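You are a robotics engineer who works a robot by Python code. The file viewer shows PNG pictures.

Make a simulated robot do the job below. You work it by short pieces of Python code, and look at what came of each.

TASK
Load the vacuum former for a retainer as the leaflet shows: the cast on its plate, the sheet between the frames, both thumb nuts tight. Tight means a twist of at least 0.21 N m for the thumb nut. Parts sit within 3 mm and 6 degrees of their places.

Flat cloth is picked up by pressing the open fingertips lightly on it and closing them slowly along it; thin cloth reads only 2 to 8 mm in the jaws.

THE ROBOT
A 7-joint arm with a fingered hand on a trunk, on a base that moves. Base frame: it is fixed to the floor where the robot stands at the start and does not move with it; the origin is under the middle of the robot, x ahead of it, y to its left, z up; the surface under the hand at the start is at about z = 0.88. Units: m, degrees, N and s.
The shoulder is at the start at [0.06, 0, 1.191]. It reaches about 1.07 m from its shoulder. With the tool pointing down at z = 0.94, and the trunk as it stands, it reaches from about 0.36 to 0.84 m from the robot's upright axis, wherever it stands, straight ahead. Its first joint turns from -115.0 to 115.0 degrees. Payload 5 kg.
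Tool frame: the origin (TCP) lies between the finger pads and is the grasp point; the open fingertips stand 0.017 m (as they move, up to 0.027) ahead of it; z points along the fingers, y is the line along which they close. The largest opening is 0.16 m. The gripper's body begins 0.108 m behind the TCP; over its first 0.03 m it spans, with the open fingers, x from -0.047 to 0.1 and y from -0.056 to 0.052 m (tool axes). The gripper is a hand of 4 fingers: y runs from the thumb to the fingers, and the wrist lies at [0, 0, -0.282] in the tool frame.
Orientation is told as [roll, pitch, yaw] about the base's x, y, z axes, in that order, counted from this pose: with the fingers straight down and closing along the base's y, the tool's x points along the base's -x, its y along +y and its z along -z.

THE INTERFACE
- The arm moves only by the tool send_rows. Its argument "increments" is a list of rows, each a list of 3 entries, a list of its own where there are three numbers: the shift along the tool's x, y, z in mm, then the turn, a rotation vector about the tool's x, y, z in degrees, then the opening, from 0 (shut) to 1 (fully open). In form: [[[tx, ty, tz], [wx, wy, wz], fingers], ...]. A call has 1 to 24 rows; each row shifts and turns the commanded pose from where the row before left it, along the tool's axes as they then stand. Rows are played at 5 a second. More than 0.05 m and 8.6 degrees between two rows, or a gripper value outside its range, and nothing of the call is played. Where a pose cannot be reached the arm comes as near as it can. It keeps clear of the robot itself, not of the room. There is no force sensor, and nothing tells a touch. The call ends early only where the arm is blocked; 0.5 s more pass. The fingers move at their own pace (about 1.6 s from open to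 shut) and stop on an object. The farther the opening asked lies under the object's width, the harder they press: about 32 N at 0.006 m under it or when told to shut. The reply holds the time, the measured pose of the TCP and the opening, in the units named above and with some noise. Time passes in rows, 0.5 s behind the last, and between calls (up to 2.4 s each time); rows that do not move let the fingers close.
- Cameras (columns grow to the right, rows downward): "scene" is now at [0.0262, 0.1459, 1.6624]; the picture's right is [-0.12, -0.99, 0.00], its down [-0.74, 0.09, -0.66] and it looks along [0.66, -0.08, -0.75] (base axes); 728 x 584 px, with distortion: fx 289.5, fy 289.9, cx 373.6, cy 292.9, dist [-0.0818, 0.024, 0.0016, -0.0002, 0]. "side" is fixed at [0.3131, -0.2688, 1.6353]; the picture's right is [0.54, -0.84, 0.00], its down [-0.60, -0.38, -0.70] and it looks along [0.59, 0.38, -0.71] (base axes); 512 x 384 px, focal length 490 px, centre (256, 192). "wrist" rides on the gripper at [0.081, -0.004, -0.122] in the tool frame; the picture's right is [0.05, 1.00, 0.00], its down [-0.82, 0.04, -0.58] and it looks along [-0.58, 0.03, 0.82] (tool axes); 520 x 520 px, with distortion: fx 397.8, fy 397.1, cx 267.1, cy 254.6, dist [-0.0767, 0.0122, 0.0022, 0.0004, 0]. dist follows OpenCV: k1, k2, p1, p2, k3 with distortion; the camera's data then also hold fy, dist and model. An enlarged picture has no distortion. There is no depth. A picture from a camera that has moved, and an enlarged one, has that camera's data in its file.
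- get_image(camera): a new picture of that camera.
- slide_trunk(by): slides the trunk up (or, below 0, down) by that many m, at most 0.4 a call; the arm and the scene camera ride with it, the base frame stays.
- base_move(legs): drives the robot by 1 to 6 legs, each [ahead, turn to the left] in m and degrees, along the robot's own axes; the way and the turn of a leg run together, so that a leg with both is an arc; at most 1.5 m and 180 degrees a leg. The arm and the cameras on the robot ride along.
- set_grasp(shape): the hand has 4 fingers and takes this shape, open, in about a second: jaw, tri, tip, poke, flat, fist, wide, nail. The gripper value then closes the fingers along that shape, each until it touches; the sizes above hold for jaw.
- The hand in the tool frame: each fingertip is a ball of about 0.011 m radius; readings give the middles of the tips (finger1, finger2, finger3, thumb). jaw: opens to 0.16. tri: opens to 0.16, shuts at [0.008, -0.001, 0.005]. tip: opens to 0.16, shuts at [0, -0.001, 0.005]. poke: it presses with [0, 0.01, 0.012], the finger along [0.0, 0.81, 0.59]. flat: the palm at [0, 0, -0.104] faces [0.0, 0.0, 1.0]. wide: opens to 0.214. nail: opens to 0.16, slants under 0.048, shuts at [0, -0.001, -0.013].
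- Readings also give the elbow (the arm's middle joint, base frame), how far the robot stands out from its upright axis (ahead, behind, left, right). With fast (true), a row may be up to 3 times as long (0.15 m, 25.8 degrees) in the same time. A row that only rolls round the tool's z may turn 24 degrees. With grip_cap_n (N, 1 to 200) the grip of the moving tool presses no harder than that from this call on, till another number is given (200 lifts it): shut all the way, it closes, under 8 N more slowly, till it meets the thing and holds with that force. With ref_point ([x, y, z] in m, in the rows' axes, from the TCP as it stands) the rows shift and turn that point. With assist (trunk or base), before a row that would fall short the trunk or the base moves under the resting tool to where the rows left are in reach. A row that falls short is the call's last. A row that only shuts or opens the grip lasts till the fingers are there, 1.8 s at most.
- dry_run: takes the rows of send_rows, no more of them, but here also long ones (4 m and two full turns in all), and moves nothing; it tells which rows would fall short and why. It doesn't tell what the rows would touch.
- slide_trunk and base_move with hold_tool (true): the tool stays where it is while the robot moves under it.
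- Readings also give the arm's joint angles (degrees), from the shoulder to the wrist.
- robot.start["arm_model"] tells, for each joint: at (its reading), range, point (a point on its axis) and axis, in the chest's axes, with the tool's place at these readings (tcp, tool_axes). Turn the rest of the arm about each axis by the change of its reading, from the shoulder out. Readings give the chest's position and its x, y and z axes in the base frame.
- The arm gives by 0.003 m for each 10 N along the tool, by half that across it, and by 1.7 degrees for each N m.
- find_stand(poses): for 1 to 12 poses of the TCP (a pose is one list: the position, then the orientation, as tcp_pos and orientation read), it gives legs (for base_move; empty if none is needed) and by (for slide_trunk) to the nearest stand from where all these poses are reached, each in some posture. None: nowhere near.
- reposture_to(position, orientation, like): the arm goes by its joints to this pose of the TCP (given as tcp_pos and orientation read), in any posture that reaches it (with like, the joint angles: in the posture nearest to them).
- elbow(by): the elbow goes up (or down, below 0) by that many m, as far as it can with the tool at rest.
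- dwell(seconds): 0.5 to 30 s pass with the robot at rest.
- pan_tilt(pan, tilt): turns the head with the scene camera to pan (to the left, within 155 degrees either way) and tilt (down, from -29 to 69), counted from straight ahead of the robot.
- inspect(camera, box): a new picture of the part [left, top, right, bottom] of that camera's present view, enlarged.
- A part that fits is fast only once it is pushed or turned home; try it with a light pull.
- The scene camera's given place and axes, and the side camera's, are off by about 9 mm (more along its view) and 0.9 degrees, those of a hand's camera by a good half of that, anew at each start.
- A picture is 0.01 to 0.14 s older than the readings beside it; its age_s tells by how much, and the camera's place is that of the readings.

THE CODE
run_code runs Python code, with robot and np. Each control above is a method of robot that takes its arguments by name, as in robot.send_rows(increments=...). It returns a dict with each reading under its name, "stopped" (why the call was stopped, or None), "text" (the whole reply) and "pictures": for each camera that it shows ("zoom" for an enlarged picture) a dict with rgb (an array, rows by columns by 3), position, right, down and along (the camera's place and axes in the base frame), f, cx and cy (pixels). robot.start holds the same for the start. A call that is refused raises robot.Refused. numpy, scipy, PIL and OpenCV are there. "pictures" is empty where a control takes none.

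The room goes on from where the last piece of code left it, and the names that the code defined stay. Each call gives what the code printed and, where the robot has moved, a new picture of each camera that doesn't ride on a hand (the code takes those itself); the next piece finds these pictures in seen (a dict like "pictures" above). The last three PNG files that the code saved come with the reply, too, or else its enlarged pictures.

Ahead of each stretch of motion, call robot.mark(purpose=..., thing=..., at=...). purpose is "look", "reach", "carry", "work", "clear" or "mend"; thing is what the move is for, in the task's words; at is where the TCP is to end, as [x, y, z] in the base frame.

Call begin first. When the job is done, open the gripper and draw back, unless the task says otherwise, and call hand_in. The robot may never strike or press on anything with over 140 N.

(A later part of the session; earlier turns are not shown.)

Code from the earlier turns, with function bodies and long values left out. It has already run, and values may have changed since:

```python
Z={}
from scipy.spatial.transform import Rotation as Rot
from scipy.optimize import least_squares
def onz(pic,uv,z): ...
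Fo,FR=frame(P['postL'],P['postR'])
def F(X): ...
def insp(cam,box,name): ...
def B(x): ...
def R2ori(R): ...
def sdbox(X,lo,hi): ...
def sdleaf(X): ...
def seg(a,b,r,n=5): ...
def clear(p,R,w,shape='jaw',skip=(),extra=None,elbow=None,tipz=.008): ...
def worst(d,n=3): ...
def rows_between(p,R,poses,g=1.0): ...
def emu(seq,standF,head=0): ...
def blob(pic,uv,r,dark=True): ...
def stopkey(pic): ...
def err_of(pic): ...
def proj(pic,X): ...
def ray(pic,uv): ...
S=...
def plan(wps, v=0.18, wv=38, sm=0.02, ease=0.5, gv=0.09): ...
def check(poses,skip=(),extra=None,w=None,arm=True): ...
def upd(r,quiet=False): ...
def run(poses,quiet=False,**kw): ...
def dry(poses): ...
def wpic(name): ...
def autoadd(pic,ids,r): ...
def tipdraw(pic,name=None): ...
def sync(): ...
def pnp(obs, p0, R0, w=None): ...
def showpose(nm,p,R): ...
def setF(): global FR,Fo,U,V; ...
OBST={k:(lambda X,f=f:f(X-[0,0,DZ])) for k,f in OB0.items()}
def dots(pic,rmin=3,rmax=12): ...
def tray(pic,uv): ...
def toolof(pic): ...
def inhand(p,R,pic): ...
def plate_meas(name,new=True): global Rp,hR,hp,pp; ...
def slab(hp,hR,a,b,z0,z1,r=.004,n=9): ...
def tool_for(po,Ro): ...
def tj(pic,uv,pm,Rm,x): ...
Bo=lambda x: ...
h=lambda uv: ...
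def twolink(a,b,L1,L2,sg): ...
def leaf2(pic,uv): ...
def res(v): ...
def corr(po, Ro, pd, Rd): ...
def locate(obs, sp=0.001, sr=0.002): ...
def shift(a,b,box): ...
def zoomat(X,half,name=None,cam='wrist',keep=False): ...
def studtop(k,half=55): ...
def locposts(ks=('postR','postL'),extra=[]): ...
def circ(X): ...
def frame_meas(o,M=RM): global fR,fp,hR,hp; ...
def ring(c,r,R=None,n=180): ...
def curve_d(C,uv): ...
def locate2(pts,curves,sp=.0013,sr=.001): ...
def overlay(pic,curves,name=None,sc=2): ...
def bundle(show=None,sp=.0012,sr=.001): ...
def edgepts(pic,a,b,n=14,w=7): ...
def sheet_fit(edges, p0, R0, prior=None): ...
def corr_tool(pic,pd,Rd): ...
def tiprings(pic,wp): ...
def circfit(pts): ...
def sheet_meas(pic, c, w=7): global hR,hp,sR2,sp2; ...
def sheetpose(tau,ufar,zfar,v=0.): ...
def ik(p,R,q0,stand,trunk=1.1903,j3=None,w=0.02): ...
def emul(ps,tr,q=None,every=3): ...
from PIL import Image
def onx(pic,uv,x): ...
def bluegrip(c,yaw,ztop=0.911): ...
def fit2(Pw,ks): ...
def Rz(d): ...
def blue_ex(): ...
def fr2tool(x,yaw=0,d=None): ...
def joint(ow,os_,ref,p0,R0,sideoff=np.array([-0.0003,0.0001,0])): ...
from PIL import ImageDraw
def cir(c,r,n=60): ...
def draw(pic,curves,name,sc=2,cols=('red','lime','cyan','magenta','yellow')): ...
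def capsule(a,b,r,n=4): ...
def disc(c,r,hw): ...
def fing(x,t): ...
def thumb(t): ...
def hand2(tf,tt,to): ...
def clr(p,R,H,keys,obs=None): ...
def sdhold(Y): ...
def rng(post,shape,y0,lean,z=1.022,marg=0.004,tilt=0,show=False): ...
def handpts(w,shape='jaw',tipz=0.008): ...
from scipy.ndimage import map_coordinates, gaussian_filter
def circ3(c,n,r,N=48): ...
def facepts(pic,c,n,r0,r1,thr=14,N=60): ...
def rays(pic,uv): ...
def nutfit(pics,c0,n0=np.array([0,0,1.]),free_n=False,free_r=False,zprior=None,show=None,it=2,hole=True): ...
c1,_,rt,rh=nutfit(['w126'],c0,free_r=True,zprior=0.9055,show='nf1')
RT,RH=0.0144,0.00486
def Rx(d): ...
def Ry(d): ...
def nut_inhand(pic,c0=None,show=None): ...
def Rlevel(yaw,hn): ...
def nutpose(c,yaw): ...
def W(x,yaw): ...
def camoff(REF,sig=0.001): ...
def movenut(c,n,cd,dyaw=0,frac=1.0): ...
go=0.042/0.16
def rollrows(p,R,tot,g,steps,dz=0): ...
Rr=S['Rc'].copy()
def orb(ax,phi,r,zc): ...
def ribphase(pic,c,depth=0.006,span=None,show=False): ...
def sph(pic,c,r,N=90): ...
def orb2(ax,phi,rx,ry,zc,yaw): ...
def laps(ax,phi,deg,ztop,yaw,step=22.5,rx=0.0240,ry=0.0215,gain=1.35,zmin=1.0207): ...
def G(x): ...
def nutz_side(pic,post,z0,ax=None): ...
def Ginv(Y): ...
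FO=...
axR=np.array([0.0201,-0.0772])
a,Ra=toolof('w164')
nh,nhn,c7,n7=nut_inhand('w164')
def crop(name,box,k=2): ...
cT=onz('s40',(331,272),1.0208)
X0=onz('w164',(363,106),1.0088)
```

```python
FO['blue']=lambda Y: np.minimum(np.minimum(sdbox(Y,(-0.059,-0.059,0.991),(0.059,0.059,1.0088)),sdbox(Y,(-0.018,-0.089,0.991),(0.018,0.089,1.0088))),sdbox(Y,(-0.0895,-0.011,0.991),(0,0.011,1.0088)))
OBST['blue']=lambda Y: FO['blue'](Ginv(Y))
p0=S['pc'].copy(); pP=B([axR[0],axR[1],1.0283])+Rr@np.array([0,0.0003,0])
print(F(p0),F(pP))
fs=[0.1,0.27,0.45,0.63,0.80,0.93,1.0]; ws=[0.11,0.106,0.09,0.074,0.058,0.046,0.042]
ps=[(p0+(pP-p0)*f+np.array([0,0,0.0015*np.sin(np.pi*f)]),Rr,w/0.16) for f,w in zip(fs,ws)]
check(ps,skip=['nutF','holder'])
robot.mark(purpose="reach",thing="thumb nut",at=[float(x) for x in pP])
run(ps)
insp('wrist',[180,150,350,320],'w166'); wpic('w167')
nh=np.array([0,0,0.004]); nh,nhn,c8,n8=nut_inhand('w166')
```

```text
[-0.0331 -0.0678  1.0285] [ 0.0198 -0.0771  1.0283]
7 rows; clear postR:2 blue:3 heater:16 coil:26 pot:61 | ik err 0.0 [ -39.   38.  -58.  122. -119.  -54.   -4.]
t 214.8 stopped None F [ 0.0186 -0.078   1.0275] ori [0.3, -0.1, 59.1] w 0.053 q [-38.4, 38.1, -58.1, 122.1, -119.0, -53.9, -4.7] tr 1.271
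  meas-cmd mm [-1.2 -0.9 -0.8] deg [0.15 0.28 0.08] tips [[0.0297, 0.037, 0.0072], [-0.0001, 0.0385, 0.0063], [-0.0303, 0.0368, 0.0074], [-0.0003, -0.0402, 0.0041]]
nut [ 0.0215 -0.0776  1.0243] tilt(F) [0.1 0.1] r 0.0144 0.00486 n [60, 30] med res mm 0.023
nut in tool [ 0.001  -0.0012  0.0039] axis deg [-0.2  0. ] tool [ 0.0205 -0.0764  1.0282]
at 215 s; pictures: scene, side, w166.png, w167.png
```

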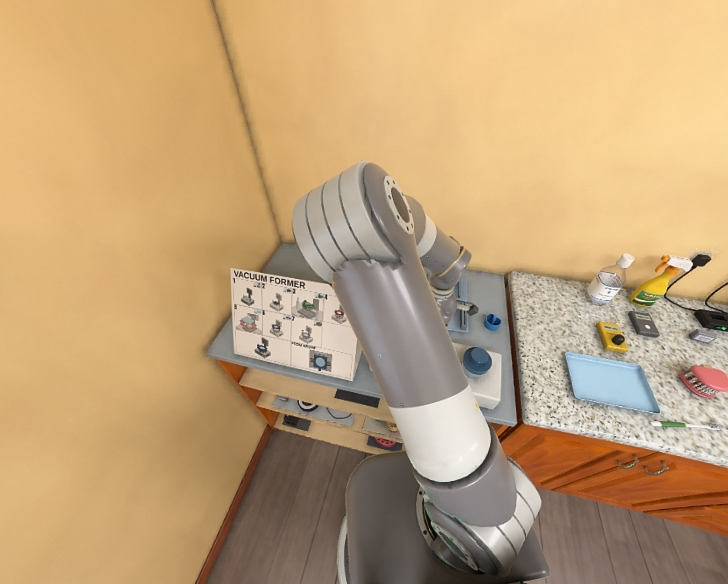

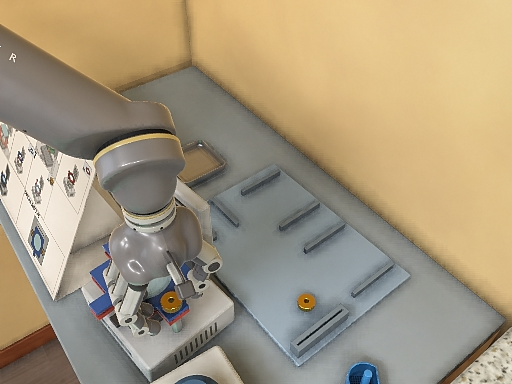

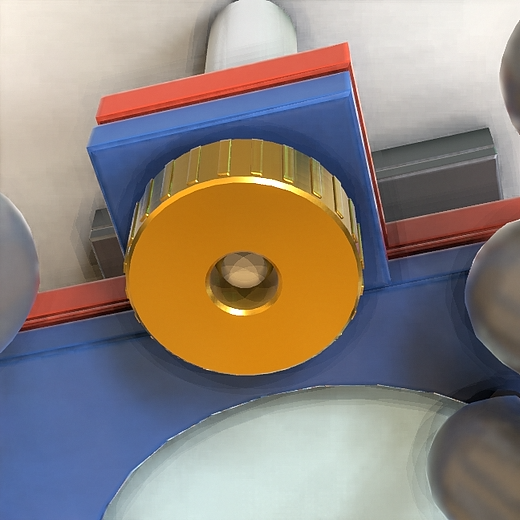

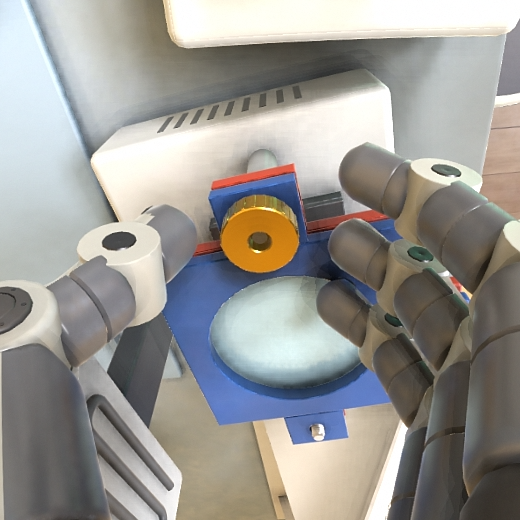

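```python
def ribs(pic,c,span=38,depth=(0.003,0.005,0.007,0.009)):
    """angle (deg, F frame, mod 15) of the ribs' middles, and the same in the tool's own frame"""
    cam=np.array(Z[pic]['position']); d=FR.T@(cam-c); a0=np.degrees(np.arctan2(d[1],d[0]))
    an=a0+np.arange(-span,span,0.1); im=gaussian_filter(Z[pic]['rgb'].astype(float).sum(2),0.5); prof=0
    for dp in depth:
        X_=c+np.c_[0.01515*np.cos(np.radians(an)),0.01515*np.sin(np.radians(an)),np.full(len(an),-dp)]@FR.T
        uv=proj(pic,X_); prof=prof+map_coordinates(im,[uv[:,1],uv[:,0]],order=1)
    g=np.abs(np.gradient(prof)); g=np.minimum(g,np.percentile(g,95)); w=np.hanning(len(an))
    zc=np.sum(w*g*np.exp(1j*np.radians(an)*24)); ph=(np.degrees(np.angle(zc))/24)%15
    return ph,abs(zc)/np.sum(w*g)
def yawerr():
    return np.degrees(Rot.from_matrix(S['Rm']@S['Rc'].T).as_rotvec()[2])
def camyaw(pic):
    a,Ra=toolof(pic); y=FR.T@Ra[:,1]; return np.degrees(np.arctan2(y[1],y[0]))-90
def state(name):
    global nh,nhn
    insp('wrist',[200,170,330,300],name); nh,nhn,c,n=nut_inhand(name); ph,q=ribs(name,c); cy=camyaw(name)
    print('  ribs',round(ph,2),'q',round(q,2),'hand yaw',round(cy,2),'ribs in hand',round((ph-cy)%15,2),'yaw err',round(yawerr(),2),'J7',S['q'][6]); return c
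print(ribs('w166',c8),ribs('w164',c7),camyaw('w166'),yawerr())
pP=S['pc']+Rr@np.array([0.001,-0.0014,0])+np.array([0,0,0.0003])
robot.mark(purpose="work",thing="thumb nut",at=[float(x) for x in pP])
run([(pP,Rr,S['g'])]+[(pP,Rr,0.0)]*7,grip_cap_n=16)
c9=state('w168'); insp('side',[130,275,194,323],'s67')
run(rollrows(pP,Rr,-12,0.0,[3,5,4]))
c9=state('w169')
```

```text
(np.float64(1.4479120887565982), np.float64(0.5134587503417096)) (np.float64(3.8031027060553413), np.float64(0.49361016652037043)) 80.16161530677792 0.0839139665366066
t 217.6 stopped None F [ 0.0225 -0.0794  1.028 ] ori [0.2, -0.1, 59.1] w 0.0153 q [-38.1, 38.3, -58.0, 121.7, -118.9, -54.0, -4.8] tr 1.271
  meas-cmd mm [ 1.5 -1.1 -0.6] deg [0.13 0.18 0.08] tips [[0.0295, 0.0026, 0.0027], [0.0001, 0.0252, 0.0068], [-0.03, 0.0017, 0.0029], [-0.0003, -0.0224, 0.0031]]
nut [ 0.0222 -0.0786  1.023 ] tilt(F) [-9.8  4.4] r 0.0144 0.00486 n [43, 21] med res mm 0.179
nut in tool [-0.0002  0.0011  0.0058] axis deg [-2.8 10.4] tool [ 0.0233 -0.0789  1.0288]
  ribs 13.63 q 0.03 hand yaw 80.13 ribs in hand 8.5 yaw err 0.08 J7 -4.8
t 218.5 stopped None F [ 0.0226 -0.0798  1.0279] ori [0.0, -0.3, 47.7] w 0.015 q [-39.0, 39.2, -59.4, 121.9, -117.0, -54.8, 5.7] tr 1.2711
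  meas-cmd mm [ 1.6 -1.4 -0.7] deg [ 0.28 -0.11  0.68] tips [[0.0295, 0.0026, 0.0027], [0.0001, 0.0252, 0.0068], [-0.0302, 0.0011, 0.0022], [-0.0003, -0.0224, 0.0031]]
nut [ 0.0217 -0.0771  1.0219] tilt(F) [-2.9  2.5] r 0.0144 0.00486 n [48, 28] med res mm 0.177
nut in tool [-0.0004  0.0019  0.0059] axis deg [-1.4  3.5] tool [ 0.0233 -0.0782  1.0279]
  ribs 7.87 q 0.12 hand yaw 68.63 ribs in hand 14.24 yaw err 0.68 J7 5.7
at 219 s; pictures: scene, side, w168.png, s67.png, w169.png
```

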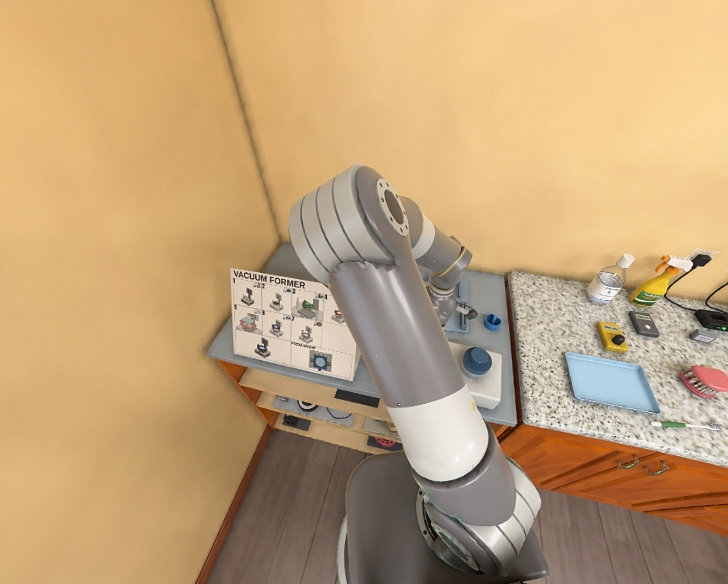

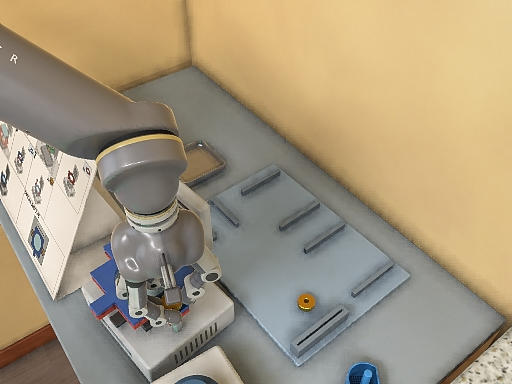

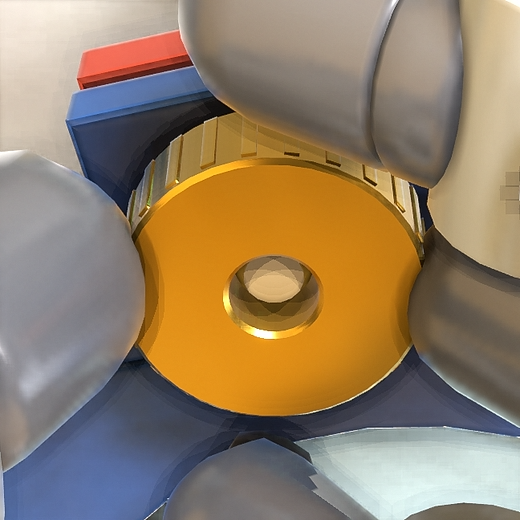

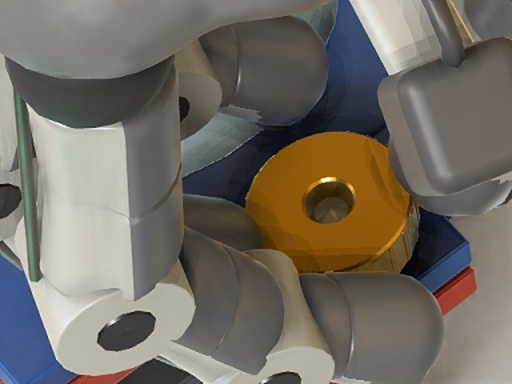

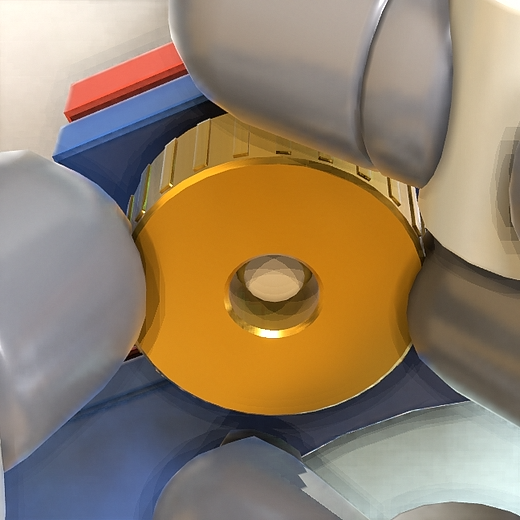

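```python
def hole_c(pic,uv,z):
    c=onz(pic,uv,z)
    for m in (0.0012,0.0008):
        E=facepts(pic,c,np.array([0,0,1.]),RH+m,RH-m,N=40); X_=np.array([onz(pic,e,z) for e in E])
        s=least_squares(lambda x:(np.linalg.norm(X_[:,:2]-x[:2],axis=1)-x[2])*1e4,[c[0],c[1],RH],loss='cauchy',f_scale=0.5,x_scale=1e-3); c=np.array([s.x[0],s.x[1],z])
    return c,s.x[2]
def state(name,uv=(273,297),dz=0.0045,shoot=True,span=(-52,-8)):
    if shoot: insp('wrist',[200,170,330,300],name)
    a,Ra=toolof(name); c,r=hole_c(name,uv,a[2]-dz); cy=camyaw(name)
    cam=np.array(Z[name]['position']); d=FR.T@(cam-c); a0=np.degrees(np.arctan2(d[1],d[0]))
    an=a0+np.arange(-45,45,0.1); im=Z[name]['rgb'].astype(float); rows=[]
    for dp in np.linspace(0.011,0.0,44):
        X_=c+np.c_[0.0151*np.cos(np.radians(an)),0.0151*np.sin(np.radians(an)),np.full(len(an),-dp)]@FR.T
        uv_=proj(name,X_); rows.append(np.stack([map_coordinates(im[...,k],[uv_[:,1],uv_[:,0]],order=1) for k in range(3)],1))
    STR[name]=(np.array(rows),an,cy,yawerr() if shoot else None)
    print(name,'nut in tool',np.round(Ra.T@(c-a),4),'r',round(r,5),'hand yaw',round(cy,2),'yaw err',STR[name][3]); return c
STR={}
def strips(names,out='strips'):
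    im=Image.fromarray(np.vstack([np.repeat(STR[n][0],3,0) for n in names]).clip(0,255).astype(np.uint8)); d=ImageDraw.Draw(im)
    for i,n in enumerate(names):
        an=STR[n][1]
        for t in np.arange(np.ceil(an[0]/15)*15,an[-1],15): x=(t-an[0])*10; d.line([x,i*132,x,i*132+14],fill='red',width=2); d.text((x+3,i*132),'%d'%t,fill='white')
        d.text((2,i*132+116),n,fill='white')
    im.save(out+'.png')
state('w168',shoot=False); state('w169',shoot=False)
run(rollrows(S['pc'],S['Rc'],-14,0.0,[3,5,4,2]))
state('w170'); strips(['w168','w169','w170'])
```

```text
w168 nut in tool [0.0001 0.0022 0.0045] r 0.00487 hand yaw 80.13 yaw err None
w169 nut in tool [0.0002 0.0022 0.0045] r 0.00485 hand yaw 68.63 yaw err None
t 219.7 stopped None F [ 0.0224 -0.0811  1.0274] ori [0.1, -0.1, 33.5] w 0.0147 q [-40.1, 40.6, -61.1, 121.7, -115.0, -56.4, 19.2] tr 1.271
  meas-cmd mm [ 1.4 -2.7 -1.2] deg [0.14 0.02 0.48] tips [[0.0295, 0.0026, 0.0027], [0.0001, 0.0252, 0.0068], [-0.0302, 0.0011, 0.0022], [-0.0003, -0.0224, 0.0031]]
w170 nut in tool [0.     0.0024 0.0045] r 0.00485 hand yaw 54.48 yaw err 0.48373940041238517
at 220 s; pictures: scene, side, w170.png, strips.png
```

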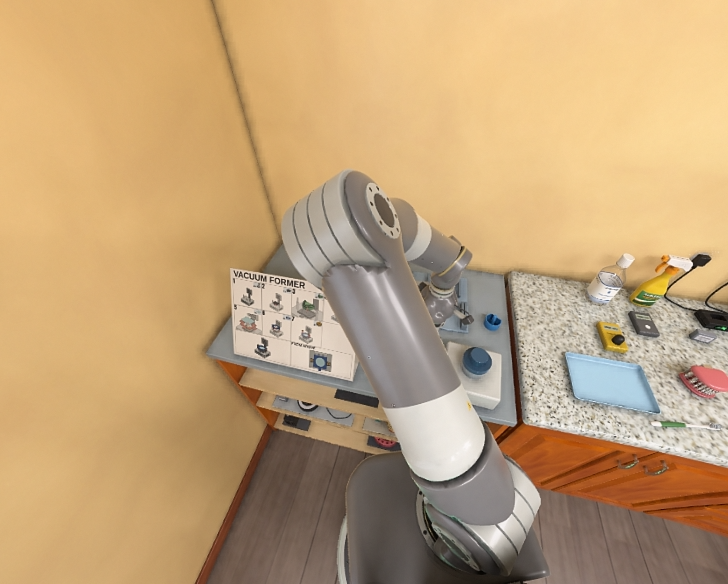

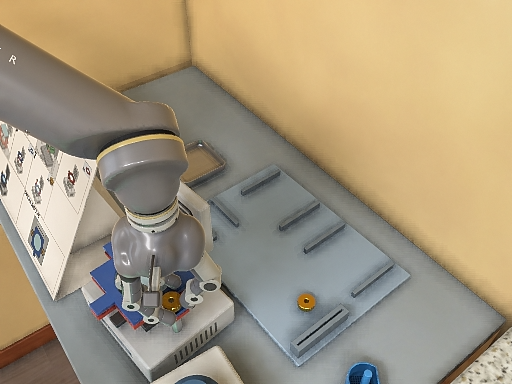

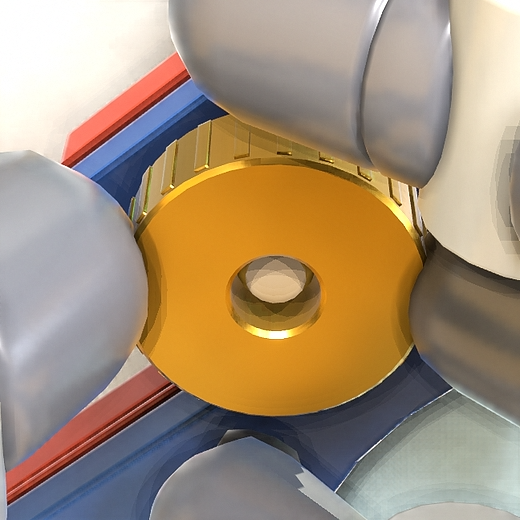

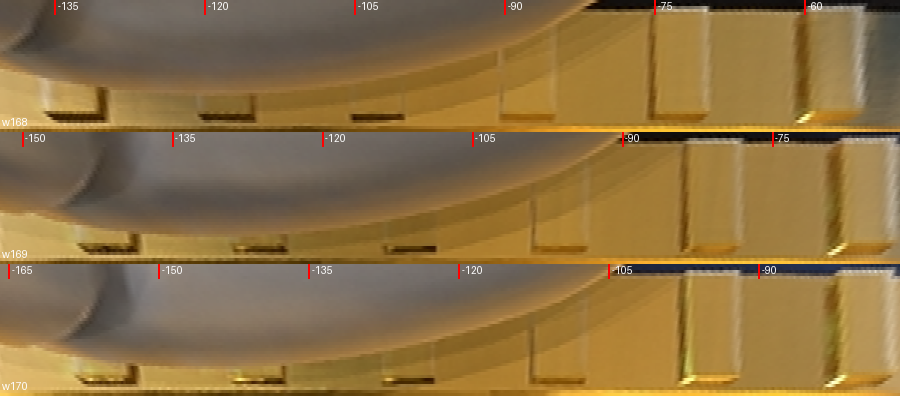

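```python
ps=rollrows(S['pc'],S['Rc'],-37.5,0.0,[6,10,10,8,3.5]); check(ps,skip=['nutF','holder'],w=0.02)
run(ps)
state('w171'); strips(['w169','w170','w171']); insp('side',[130,275,194,323],'s68')
```

```text
5 rows; clear blue:3 postR:5 heater:27 coil:36 column:47 | ik err 0.0 [ -43.   44.  -65.  122. -110.  -60.   56.]
t 221.1 stopped None F [ 0.0215 -0.081   1.0255] ori [0.0, 0.0, -4.2] w 0.0147 q [-42.8, 43.6, -65.0, 122.1, -110.2, -59.3, 54.7] tr 1.2717
  meas-cmd mm [ 0.4 -2.6 -3.1] deg [0.   0.   0.28] tips [[0.0295, 0.0026, 0.0027], [0.0001, 0.0252, 0.0068], [-0.0302, 0.0011, 0.0022], [-0.0003, -0.0224, 0.0031]]
w171 nut in tool [0.0004 0.0024 0.0045] r 0.00485 hand yaw 16.81 yaw err 0.2836523794985031
at 221 s; pictures: scene, side, w171.png, strips.png, s68.png
```

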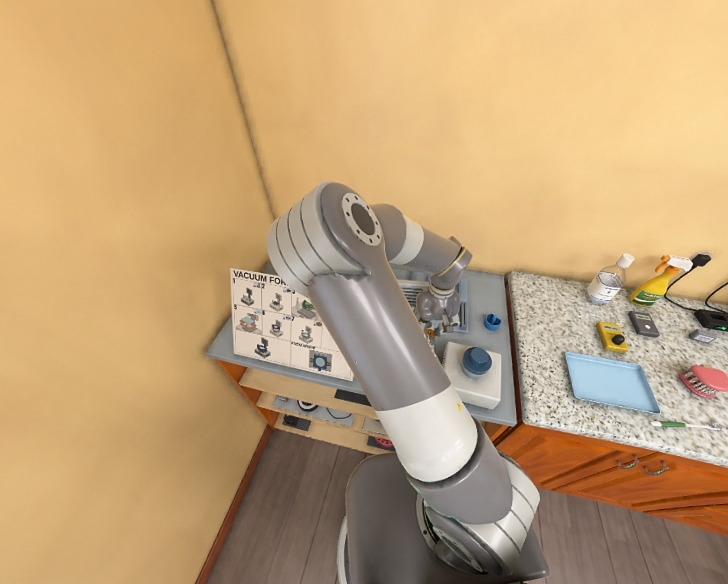

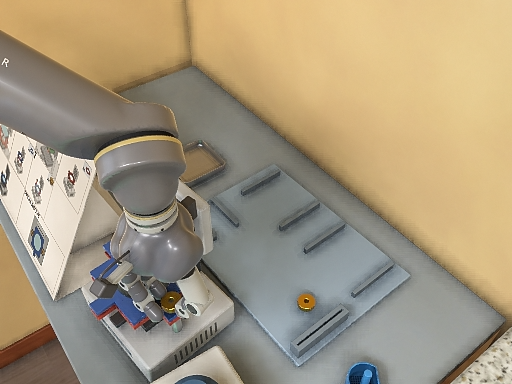

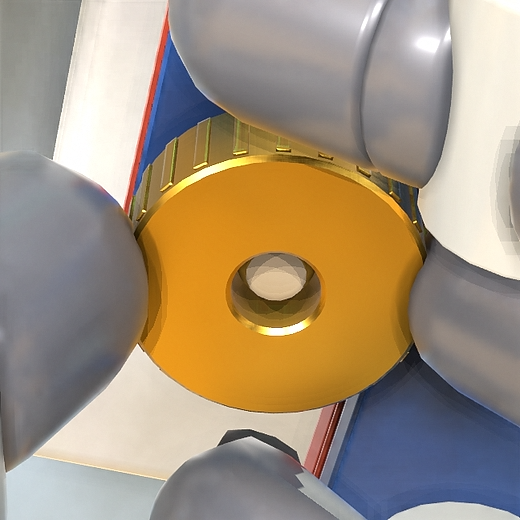

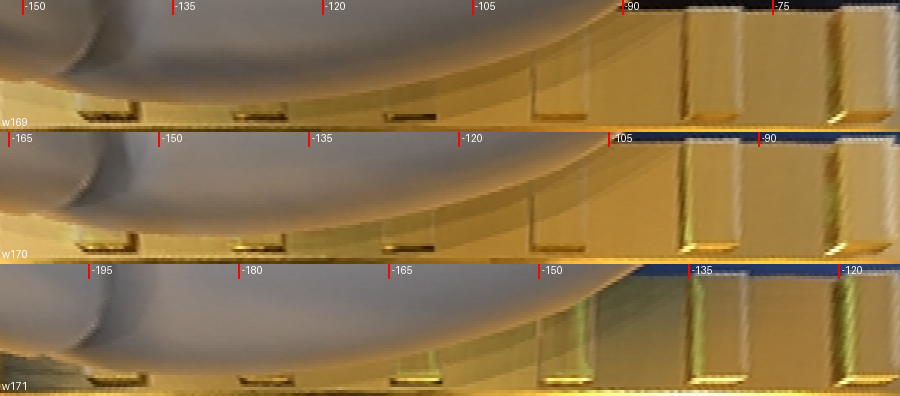

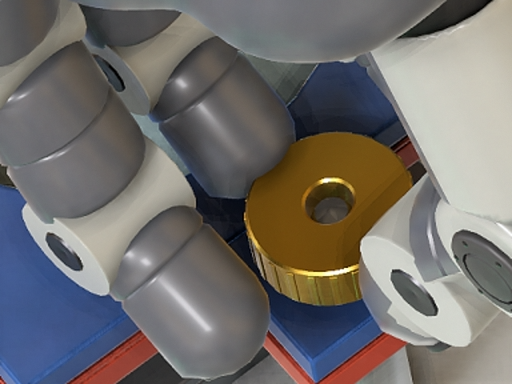

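```python
def studdepth(pic,c):
    im=gaussian_filter(Z[pic]['rgb'].astype(float),(0.6,0.6,0)); cam=np.array(Z[pic]['position']); d=(c-cam); d[2]=0; d/=np.linalg.norm(d)
    ds=np.arange(0.0,0.007,0.00001); out=[]
    for an in (-35,-20,0,20,35):
        X_=(c+0.00295*(Rz(an)@d))[None]-np.outer(ds,[0,0,1]); uv=proj(pic,X_)
        b=map_coordinates(im[...,2],[uv[:,1],uv[:,0]],order=1); out.append(ds[np.argmax(np.gradient(b))])
    return np.round(np.array(out)*1000,2)
for k in ('s66','s67','s68'): nutz_side(k,-1,1.024)
for k in ('w168','w169','w170','w171'):
    a,Ra=toolof(k); c,_=hole_c(k,(274,296),a[2]-0.0045); print(k,studdepth(k,c))
ps=rollrows(S['pc'],S['Rc'],-29,0.0,[6,10,9,4]); check(ps,skip=['nutF','holder'],w=0.02)
run(ps)
c=state('w172'); print(studdepth('w172',c)); strips(['w170','w171','w172'])
```

```text
nut [ 0.0206 -0.0771  1.024 ] tilt(F) [0. 0.] r 0.01448 0.00483 n [55, 30] med res mm 0.036
nut top z 1.02511 miss [-0.64  0.22]
nut [ 0.0205 -0.0771  1.024 ] tilt(F) [0. 0.] r 0.01451 0.00479 n [50, 30] med res mm 0.056
nut top z 1.02504 miss [-0.71  0.24]
nut [ 0.0206 -0.0772  1.024 ] tilt(F) [0. 0.] r 0.01449 0.00479 n [45, 30] med res mm 0.048
nut top z 1.02498 miss [-0.6   0.21]
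w168 [3.51 3.52 3.41 3.48 3.46]
w169 [3.53 3.49 3.42 3.5  3.64]
w170 [3.53 3.51 3.41 3.48 3.43]
w171 [3.33 3.46 3.38 3.28 3.42]
4 rows; clear blue:3 postR:5 coil:10 heater:12 column:23 | ik err 0.0 [ -44.   46.  -67.  122. -107.  -62.   83.]
t 222.2 stopped None F [ 0.022  -0.0805  1.0283] ori [0.0, 0.1, -33.1] w 0.0142 q [-44.2, 46.0, -67.3, 122.0, -107.1, -61.8, 82.9] tr 1.2717
  meas-cmd mm [ 1.  -2.1 -0.3] deg [0.02 0.1  0.38] tips [[0.0295, 0.0026, 0.0027], [0.0001, 0.0252, 0.0068], [-0.0302, 0.0011, 0.0022], [-0.0003, -0.023, 0.0041]]
w172 nut in tool [0.0006 0.0023 0.0045] r 0.00485 hand yaw -12.15 yaw err 0.3836522821090262
[3.24 3.23 3.13 3.2  3.19]
at 222 s; pictures: scene, side, w172.png, strips.png
```

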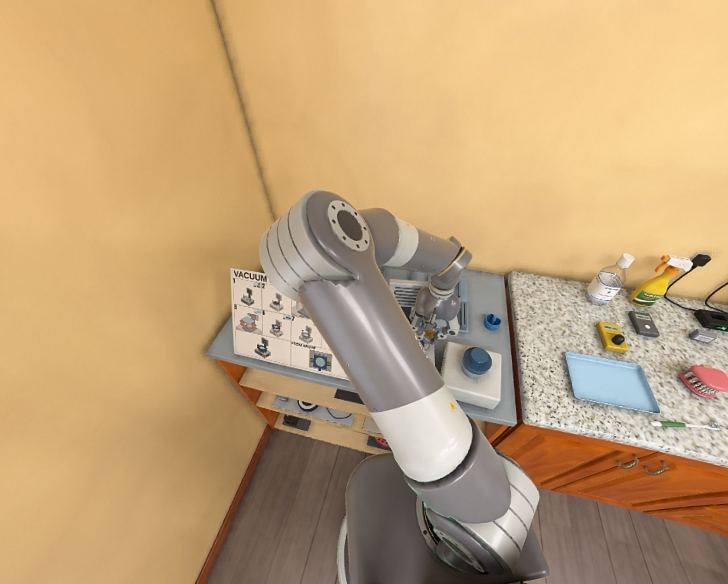

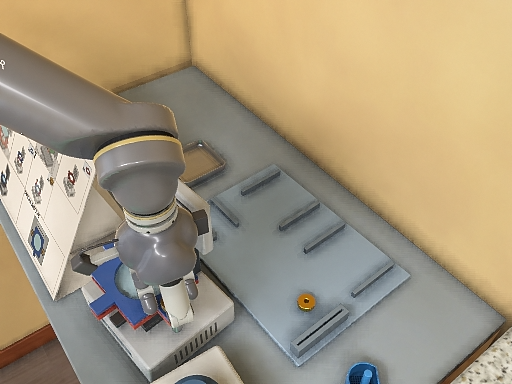

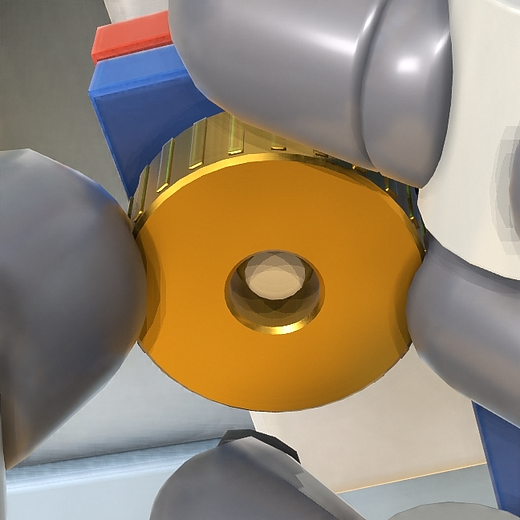

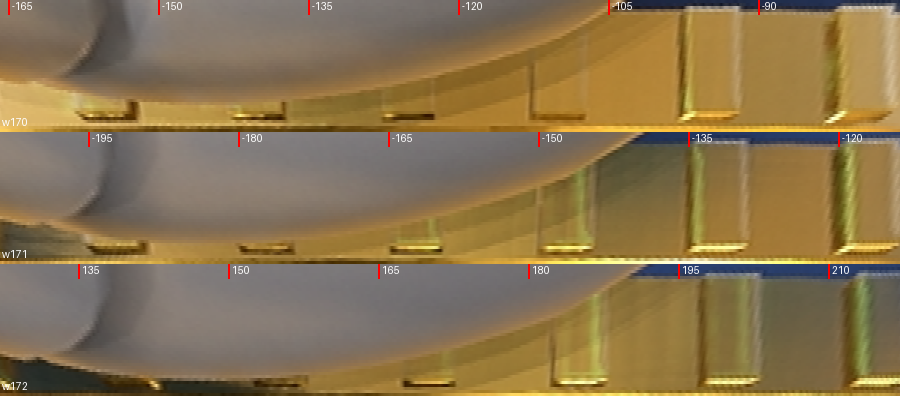

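```python
p1,R1=S['pc'].copy(),S['Rc'].copy(); gc=0.018/0.16
ps=[(p1,R1,go)]+rollrows(p1,R1,97,go,[14,23,23,23,14]); R2_=ps[-1][1]
ps+=[(p1,R2_,gc),(p1,R2_,gc)]
check(ps,skip=['nutF','holder'])
run(ps)
c=state('w173'); print(studdepth('w173',c))
run(rollrows(S['pc'],S['Rc'],-37.5,gc,[6,10,10,8,3.5]))
c=state('w174'); print(studdepth('w174',c)); strips(['w172','w173','w174'])
```

```text
8 rows; clear blue:3 postR:5 coil:7 heater:10 column:18 | ik err 0.0 [ -37.   37.  -57.  122. -121.  -53.   -8.]
t 225.9 stopped None F [ 0.023  -0.0783  1.0273] ori [0.2, 0.1, 63.5] w 0.0232 q [-37.9, 38.1, -57.7, 121.7, -119.5, -53.8, -8.7] tr 1.2713
  meas-cmd mm [ 2.   0.1 -1.3] deg [-0.08  0.21 -0.02] tips [[0.0294, 0.0147, 0.0044], [0.0001, 0.0252, 0.0068], [-0.0305, 0.0163, 0.0037], [-0.0005, -0.0232, 0.0038]]
w173 nut in tool [-0.001   0.0021  0.0045] r 0.00488 hand yaw 84.53 yaw err -0.016522132677646087
[3.26 3.24 3.16 3.23 3.21]
t 227.4 stopped None F [ 0.0225 -0.0786  1.0277] ori [0.1, 0.2, 26.5] w 0.0205 q [-40.9, 41.4, -62.2, 121.7, -114.1, -57.2, 25.9] tr 1.2713
  meas-cmd mm [ 1.5 -0.2 -0.9] deg [-0.08  0.21  0.48] tips [[0.0294, 0.0128, 0.0039], [0.0001, 0.0252, 0.0068], [-0.03, 0.0139, 0.0033], [0.0001, -0.0231, 0.0032]]
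w174 nut in tool [0.0002 0.0022 0.0045] r 0.00482 hand yaw 47.51 yaw err 0.48347723270162096
[3.31 3.15 3.22 3.12 3.26]
at 227 s; pictures: scene, side, w173.png, w174.png, strips.png
```

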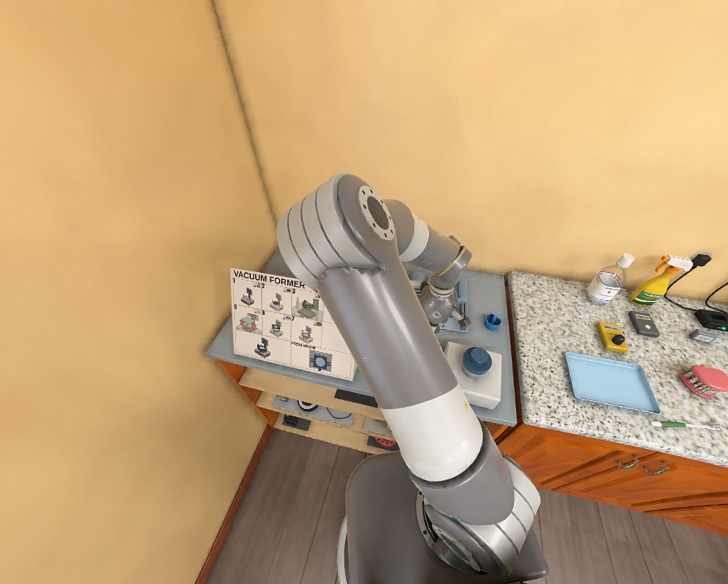

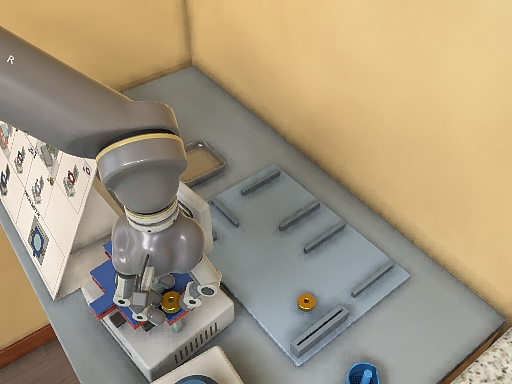

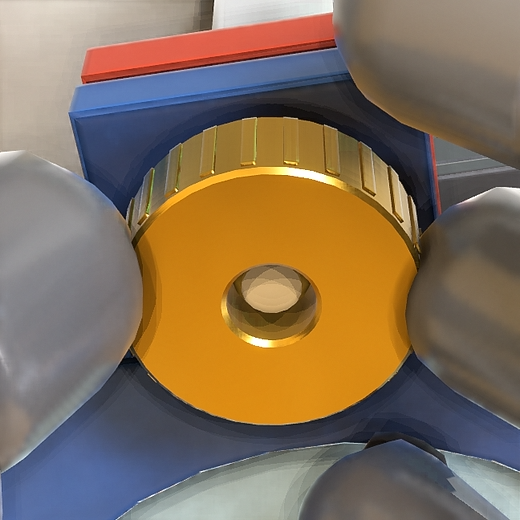

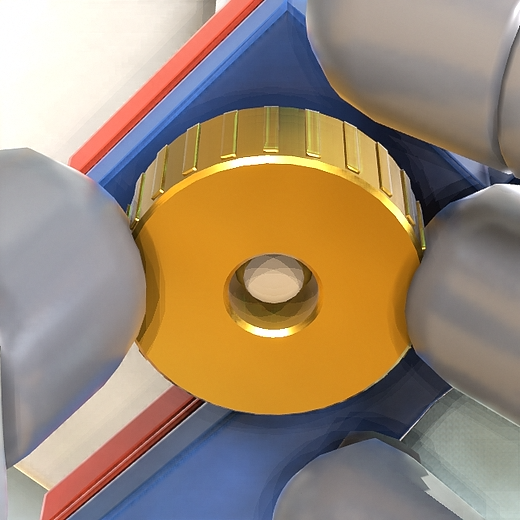

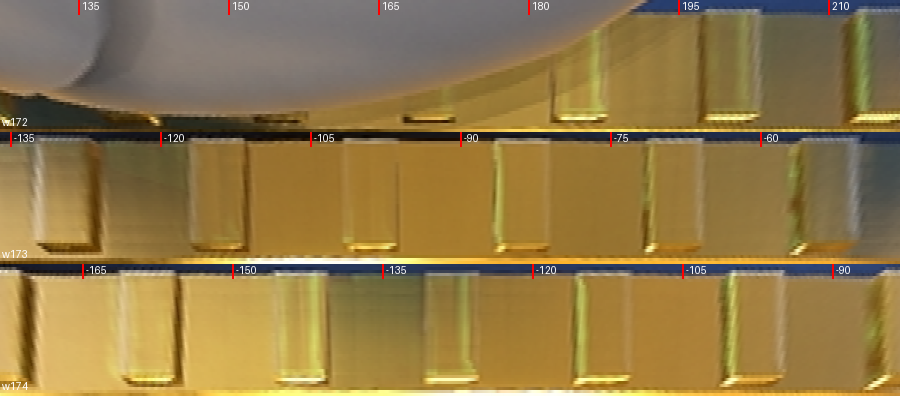

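```python
p1,R1=S['pc'].copy(),S['Rc'].copy()
run([(p1,R1,0.0)]*6,grip_cap_n=30)
c=state('w175'); print(studdepth('w175',c))
run(rollrows(p1,R1,-22.5,0.0,[3,5.5,5.5,5.5,3]))
c=state('w176'); print(studdepth('w176',c)); strips(['w174','w175','w176'])
```

```text
t 228.8 stopped None F [ 0.024  -0.0815  1.0274] ori [0.1, 0.1, 26.6] w 0.018 q [-40.7, 41.5, -62.2, 121.6, -114.0, -57.3, 25.8] tr 1.2713
  meas-cmd mm [ 3.  -3.2 -1.2] deg [-0.01  0.14  0.58] tips [[0.0305, 0.0054, 0.0014], [-0.0002, 0.0259, 0.007], [-0.0301, 0.0065, 0.0011], [-0.0004, -0.0202, 0.0031]]
w175 nut in tool [0.0002 0.0038 0.0045] r 0.00484 hand yaw 47.49 yaw err 0.5835648167172093
[3.32 3.11 3.15 3.19 3.3 ]
t 230.2 stopped None F [ 0.0225 -0.0826  1.0276] ori [0.1, 0.0, 4.2] w 0.0179 q [-42.1, 43.2, -64.4, 121.8, -111.1, -59.2, 47.0] tr 1.2713
  meas-cmd mm [ 1.5 -4.2 -1. ] deg [0.09 0.04 0.68] tips [[0.0305, 0.0054, 0.0014], [-0.0001, 0.0258, 0.0079], [-0.0301, 0.0065, 0.0011], [-0.0004, -0.0202, 0.0031]]
w176 nut in tool [0.0002 0.0039 0.0045] r 0.00483 hand yaw 25.09 yaw err 0.6836522059539946
[3.25 3.06 3.09 3.13 3.24]
at 230 s; pictures: scene, side, w175.png, w176.png, strips.png
```

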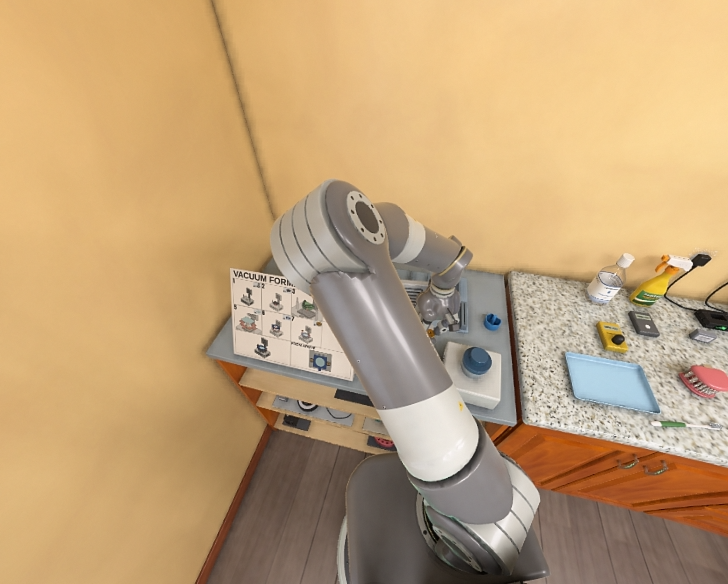

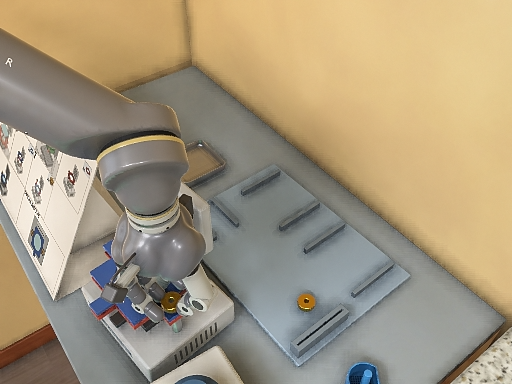

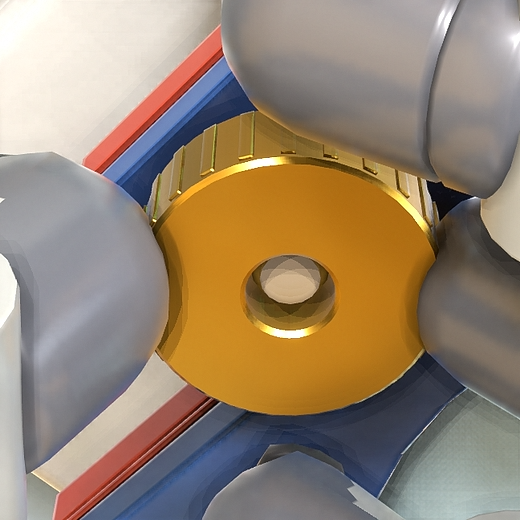

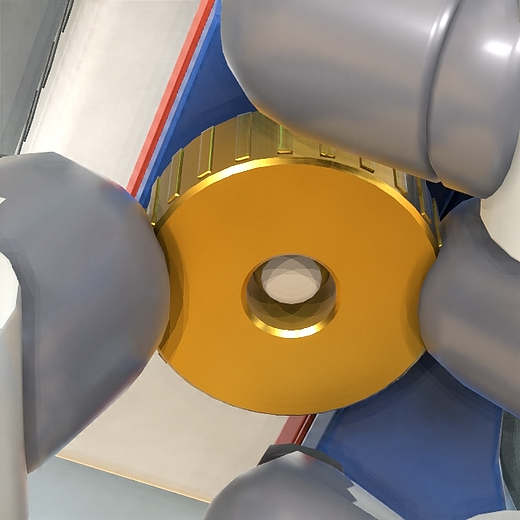

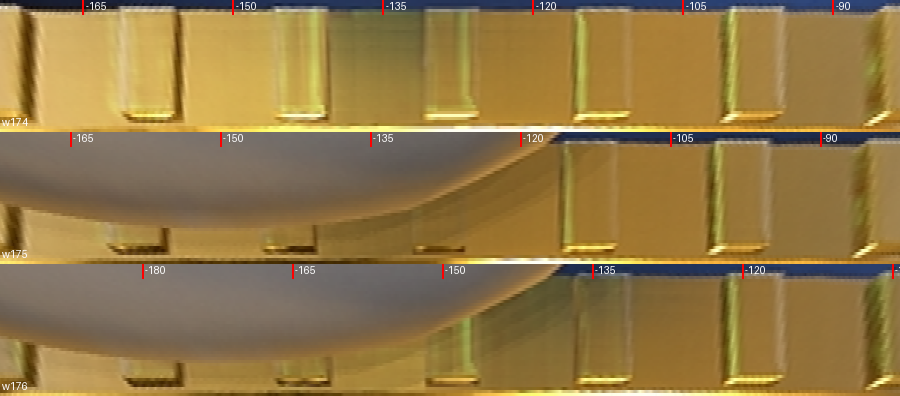

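```python
p1,R1=S['pc'].copy(),S['Rc'].copy()
run(rollrows(p1,R1,-22.5,0.0,[3,5.5,5.5,5.5,3]))
c=state('w177',uv=(290,296)); print(studdepth('w177',c)); strips(['w175','w176','w177'])
```

```text
t 231.4 stopped None F [ 0.0222 -0.0818  1.0292] ori [-0.2, 0.0, -18.1] w 0.0172 q [-43.5, 45.0, -66.4, 121.7, -108.8, -61.0, 68.4] tr 1.2714
  meas-cmd mm [ 1.2 -3.4  0.6] deg [-0.2  -0.01  0.88] tips [[0.0305, 0.0054, 0.0014], [-0.0001, 0.0258, 0.0079], [-0.0301, 0.0065, 0.0011], [0.0, -0.0201, 0.0037]]
w177 nut in tool [0.0021 0.004  0.0045] r 0.00482 hand yaw 3.01 yaw err 0.8836514822381846
[3.16 3.14 3.02 3.07 3.19]
at 231 s; pictures: scene, side, w177.png, strips.png
```

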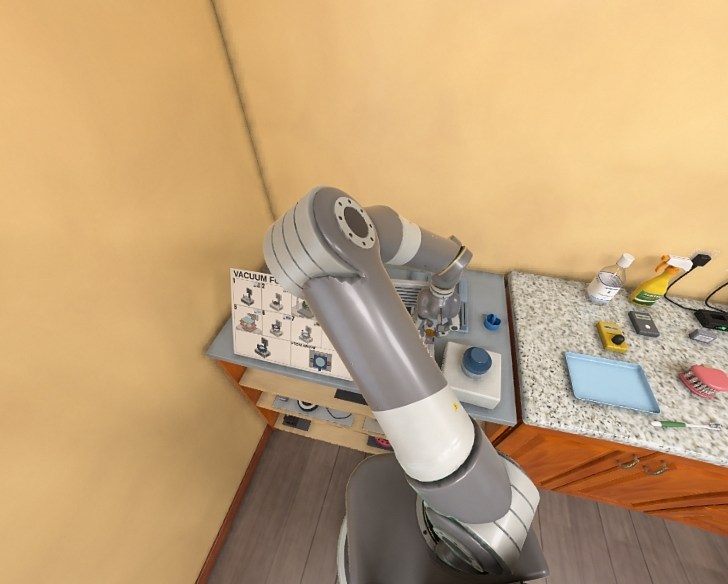

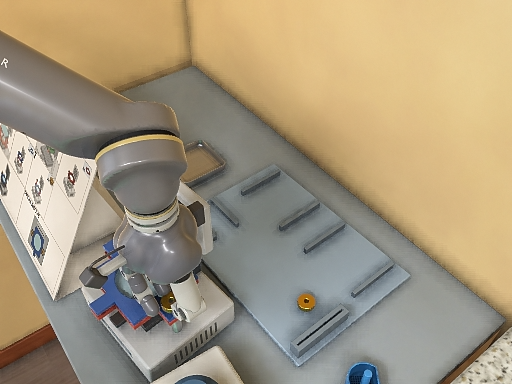

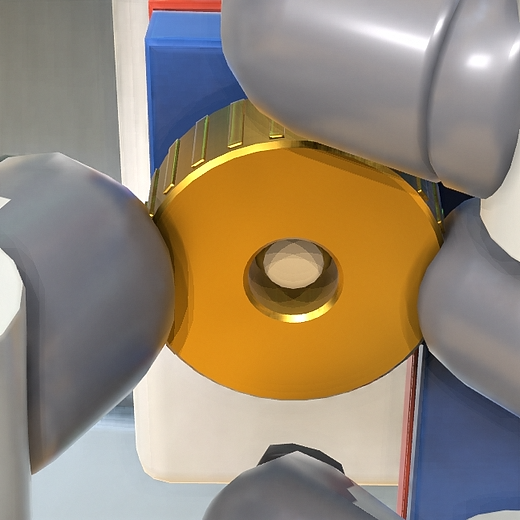

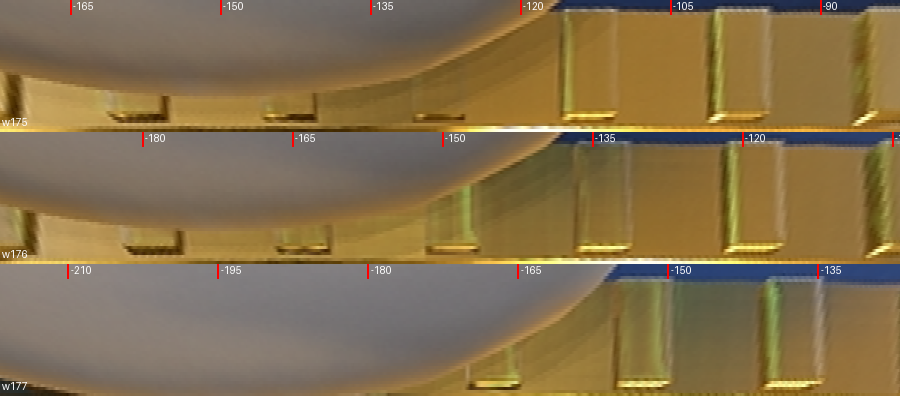

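```python
p1,R1=S['pc'].copy(),S['Rc'].copy()
run(rollrows(p1,R1,-10,0.0,[3,4,3]))
c=state('w178',uv=(293,280)); print(studdepth('w178',c)); strips(['w176','w177','w178'])
```

```text
t 232.3 stopped None F [ 0.0229 -0.0828  1.0287] ori [-0.3, -0.1, -28.3] w 0.0172 q [-44.1, 45.7, -67.4, 121.8, -107.8, -61.7, 78.4] tr 1.2713
  meas-cmd mm [ 1.9 -4.4  0.1] deg [-0.31 -0.06  0.68] tips [[0.0305, 0.0054, 0.0014], [-0.0001, 0.0258, 0.0079], [-0.0301, 0.0065, 0.0011], [0.0, -0.0201, 0.0037]]
w178 nut in tool [0.0037 0.004  0.0045] r 0.00479 hand yaw -7.27 yaw err 0.6833888446663238
[3.23 3.21 3.11 3.15 3.11]
at 232 s; pictures: scene, side, w178.png, strips.png
```

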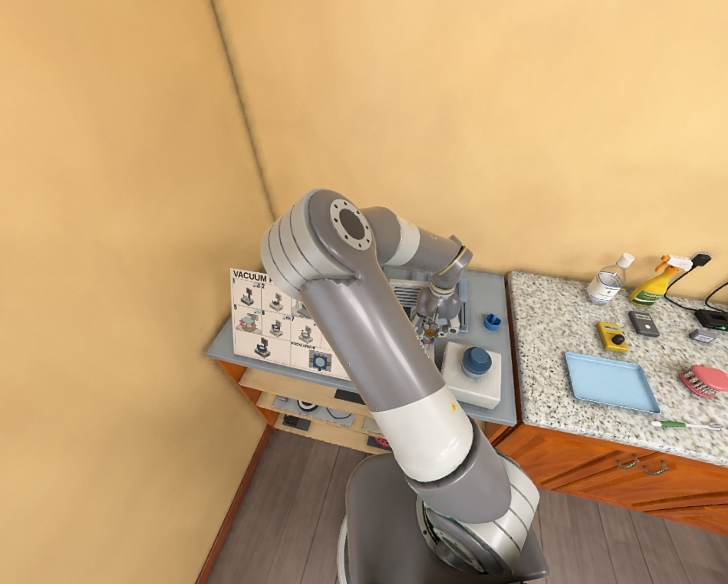

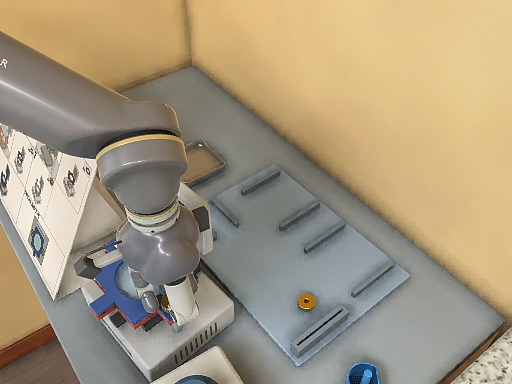

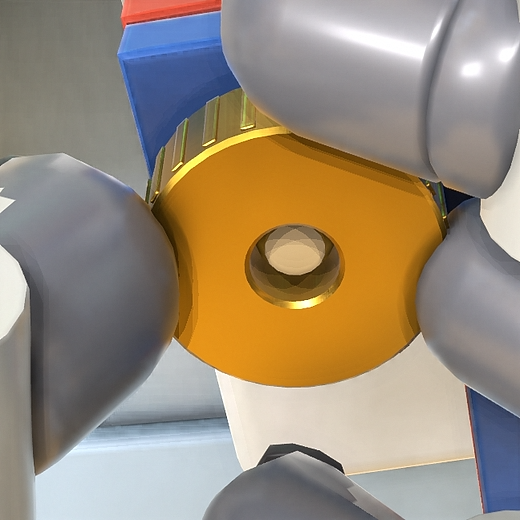

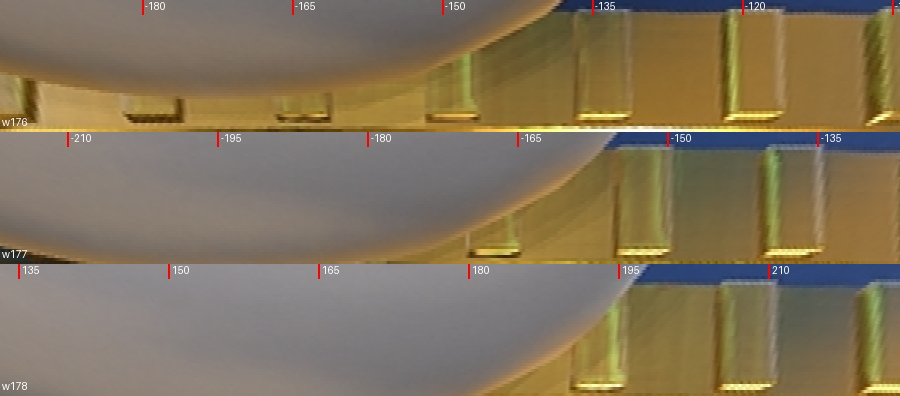

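```python
qA=np.array(S['q']); wpic('w179'); pmA=S['pm'].copy()
robot.mark(purpose="clear",thing="thumb nut",at=[float(x) for x in S['pc']+np.array([0,0,0.03])])
run([(S['pc'],S['Rc'],go),(S['pc'],S['Rc'],go)])
print('dq',np.array(S['q'])-qA, 'dp',FR.T@(S['pm']-pmA)*1000)
c=state('w180',uv=(262,296)); print(studdepth('w180',c)); strips(['w177','w178','w180']); wpic('w181')
```

```text
t 233.8 stopped None F [ 0.0211 -0.0796  1.0281] ori [0.1, 0.0, -28.7] w 0.0434 q [-44.1, 45.6, -67.2, 122.0, -107.5, -61.8, 78.8] tr 1.2707
  meas-cmd mm [ 0.1 -1.3 -0.5] deg [ 0.1  -0.01  0.28] tips [[0.0296, 0.0308, 0.0066], [-0.0002, 0.0324, 0.0069], [-0.0293, 0.0314, 0.0056], [-0.0006, -0.0346, 0.0033]]
dq [ 0.  -0.1  0.2  0.2  0.3 -0.1  0.4] dp [-1.756   3.1822 -0.6   ]
w180 nut in tool [0.0007 0.0011 0.0045] r 0.00484 hand yaw -7.75 yaw err 0.28365230749389453
[3.26 3.26 3.17 3.08 3.07]
at 234 s; pictures: scene, side, w180.png, strips.png, w181.png
```

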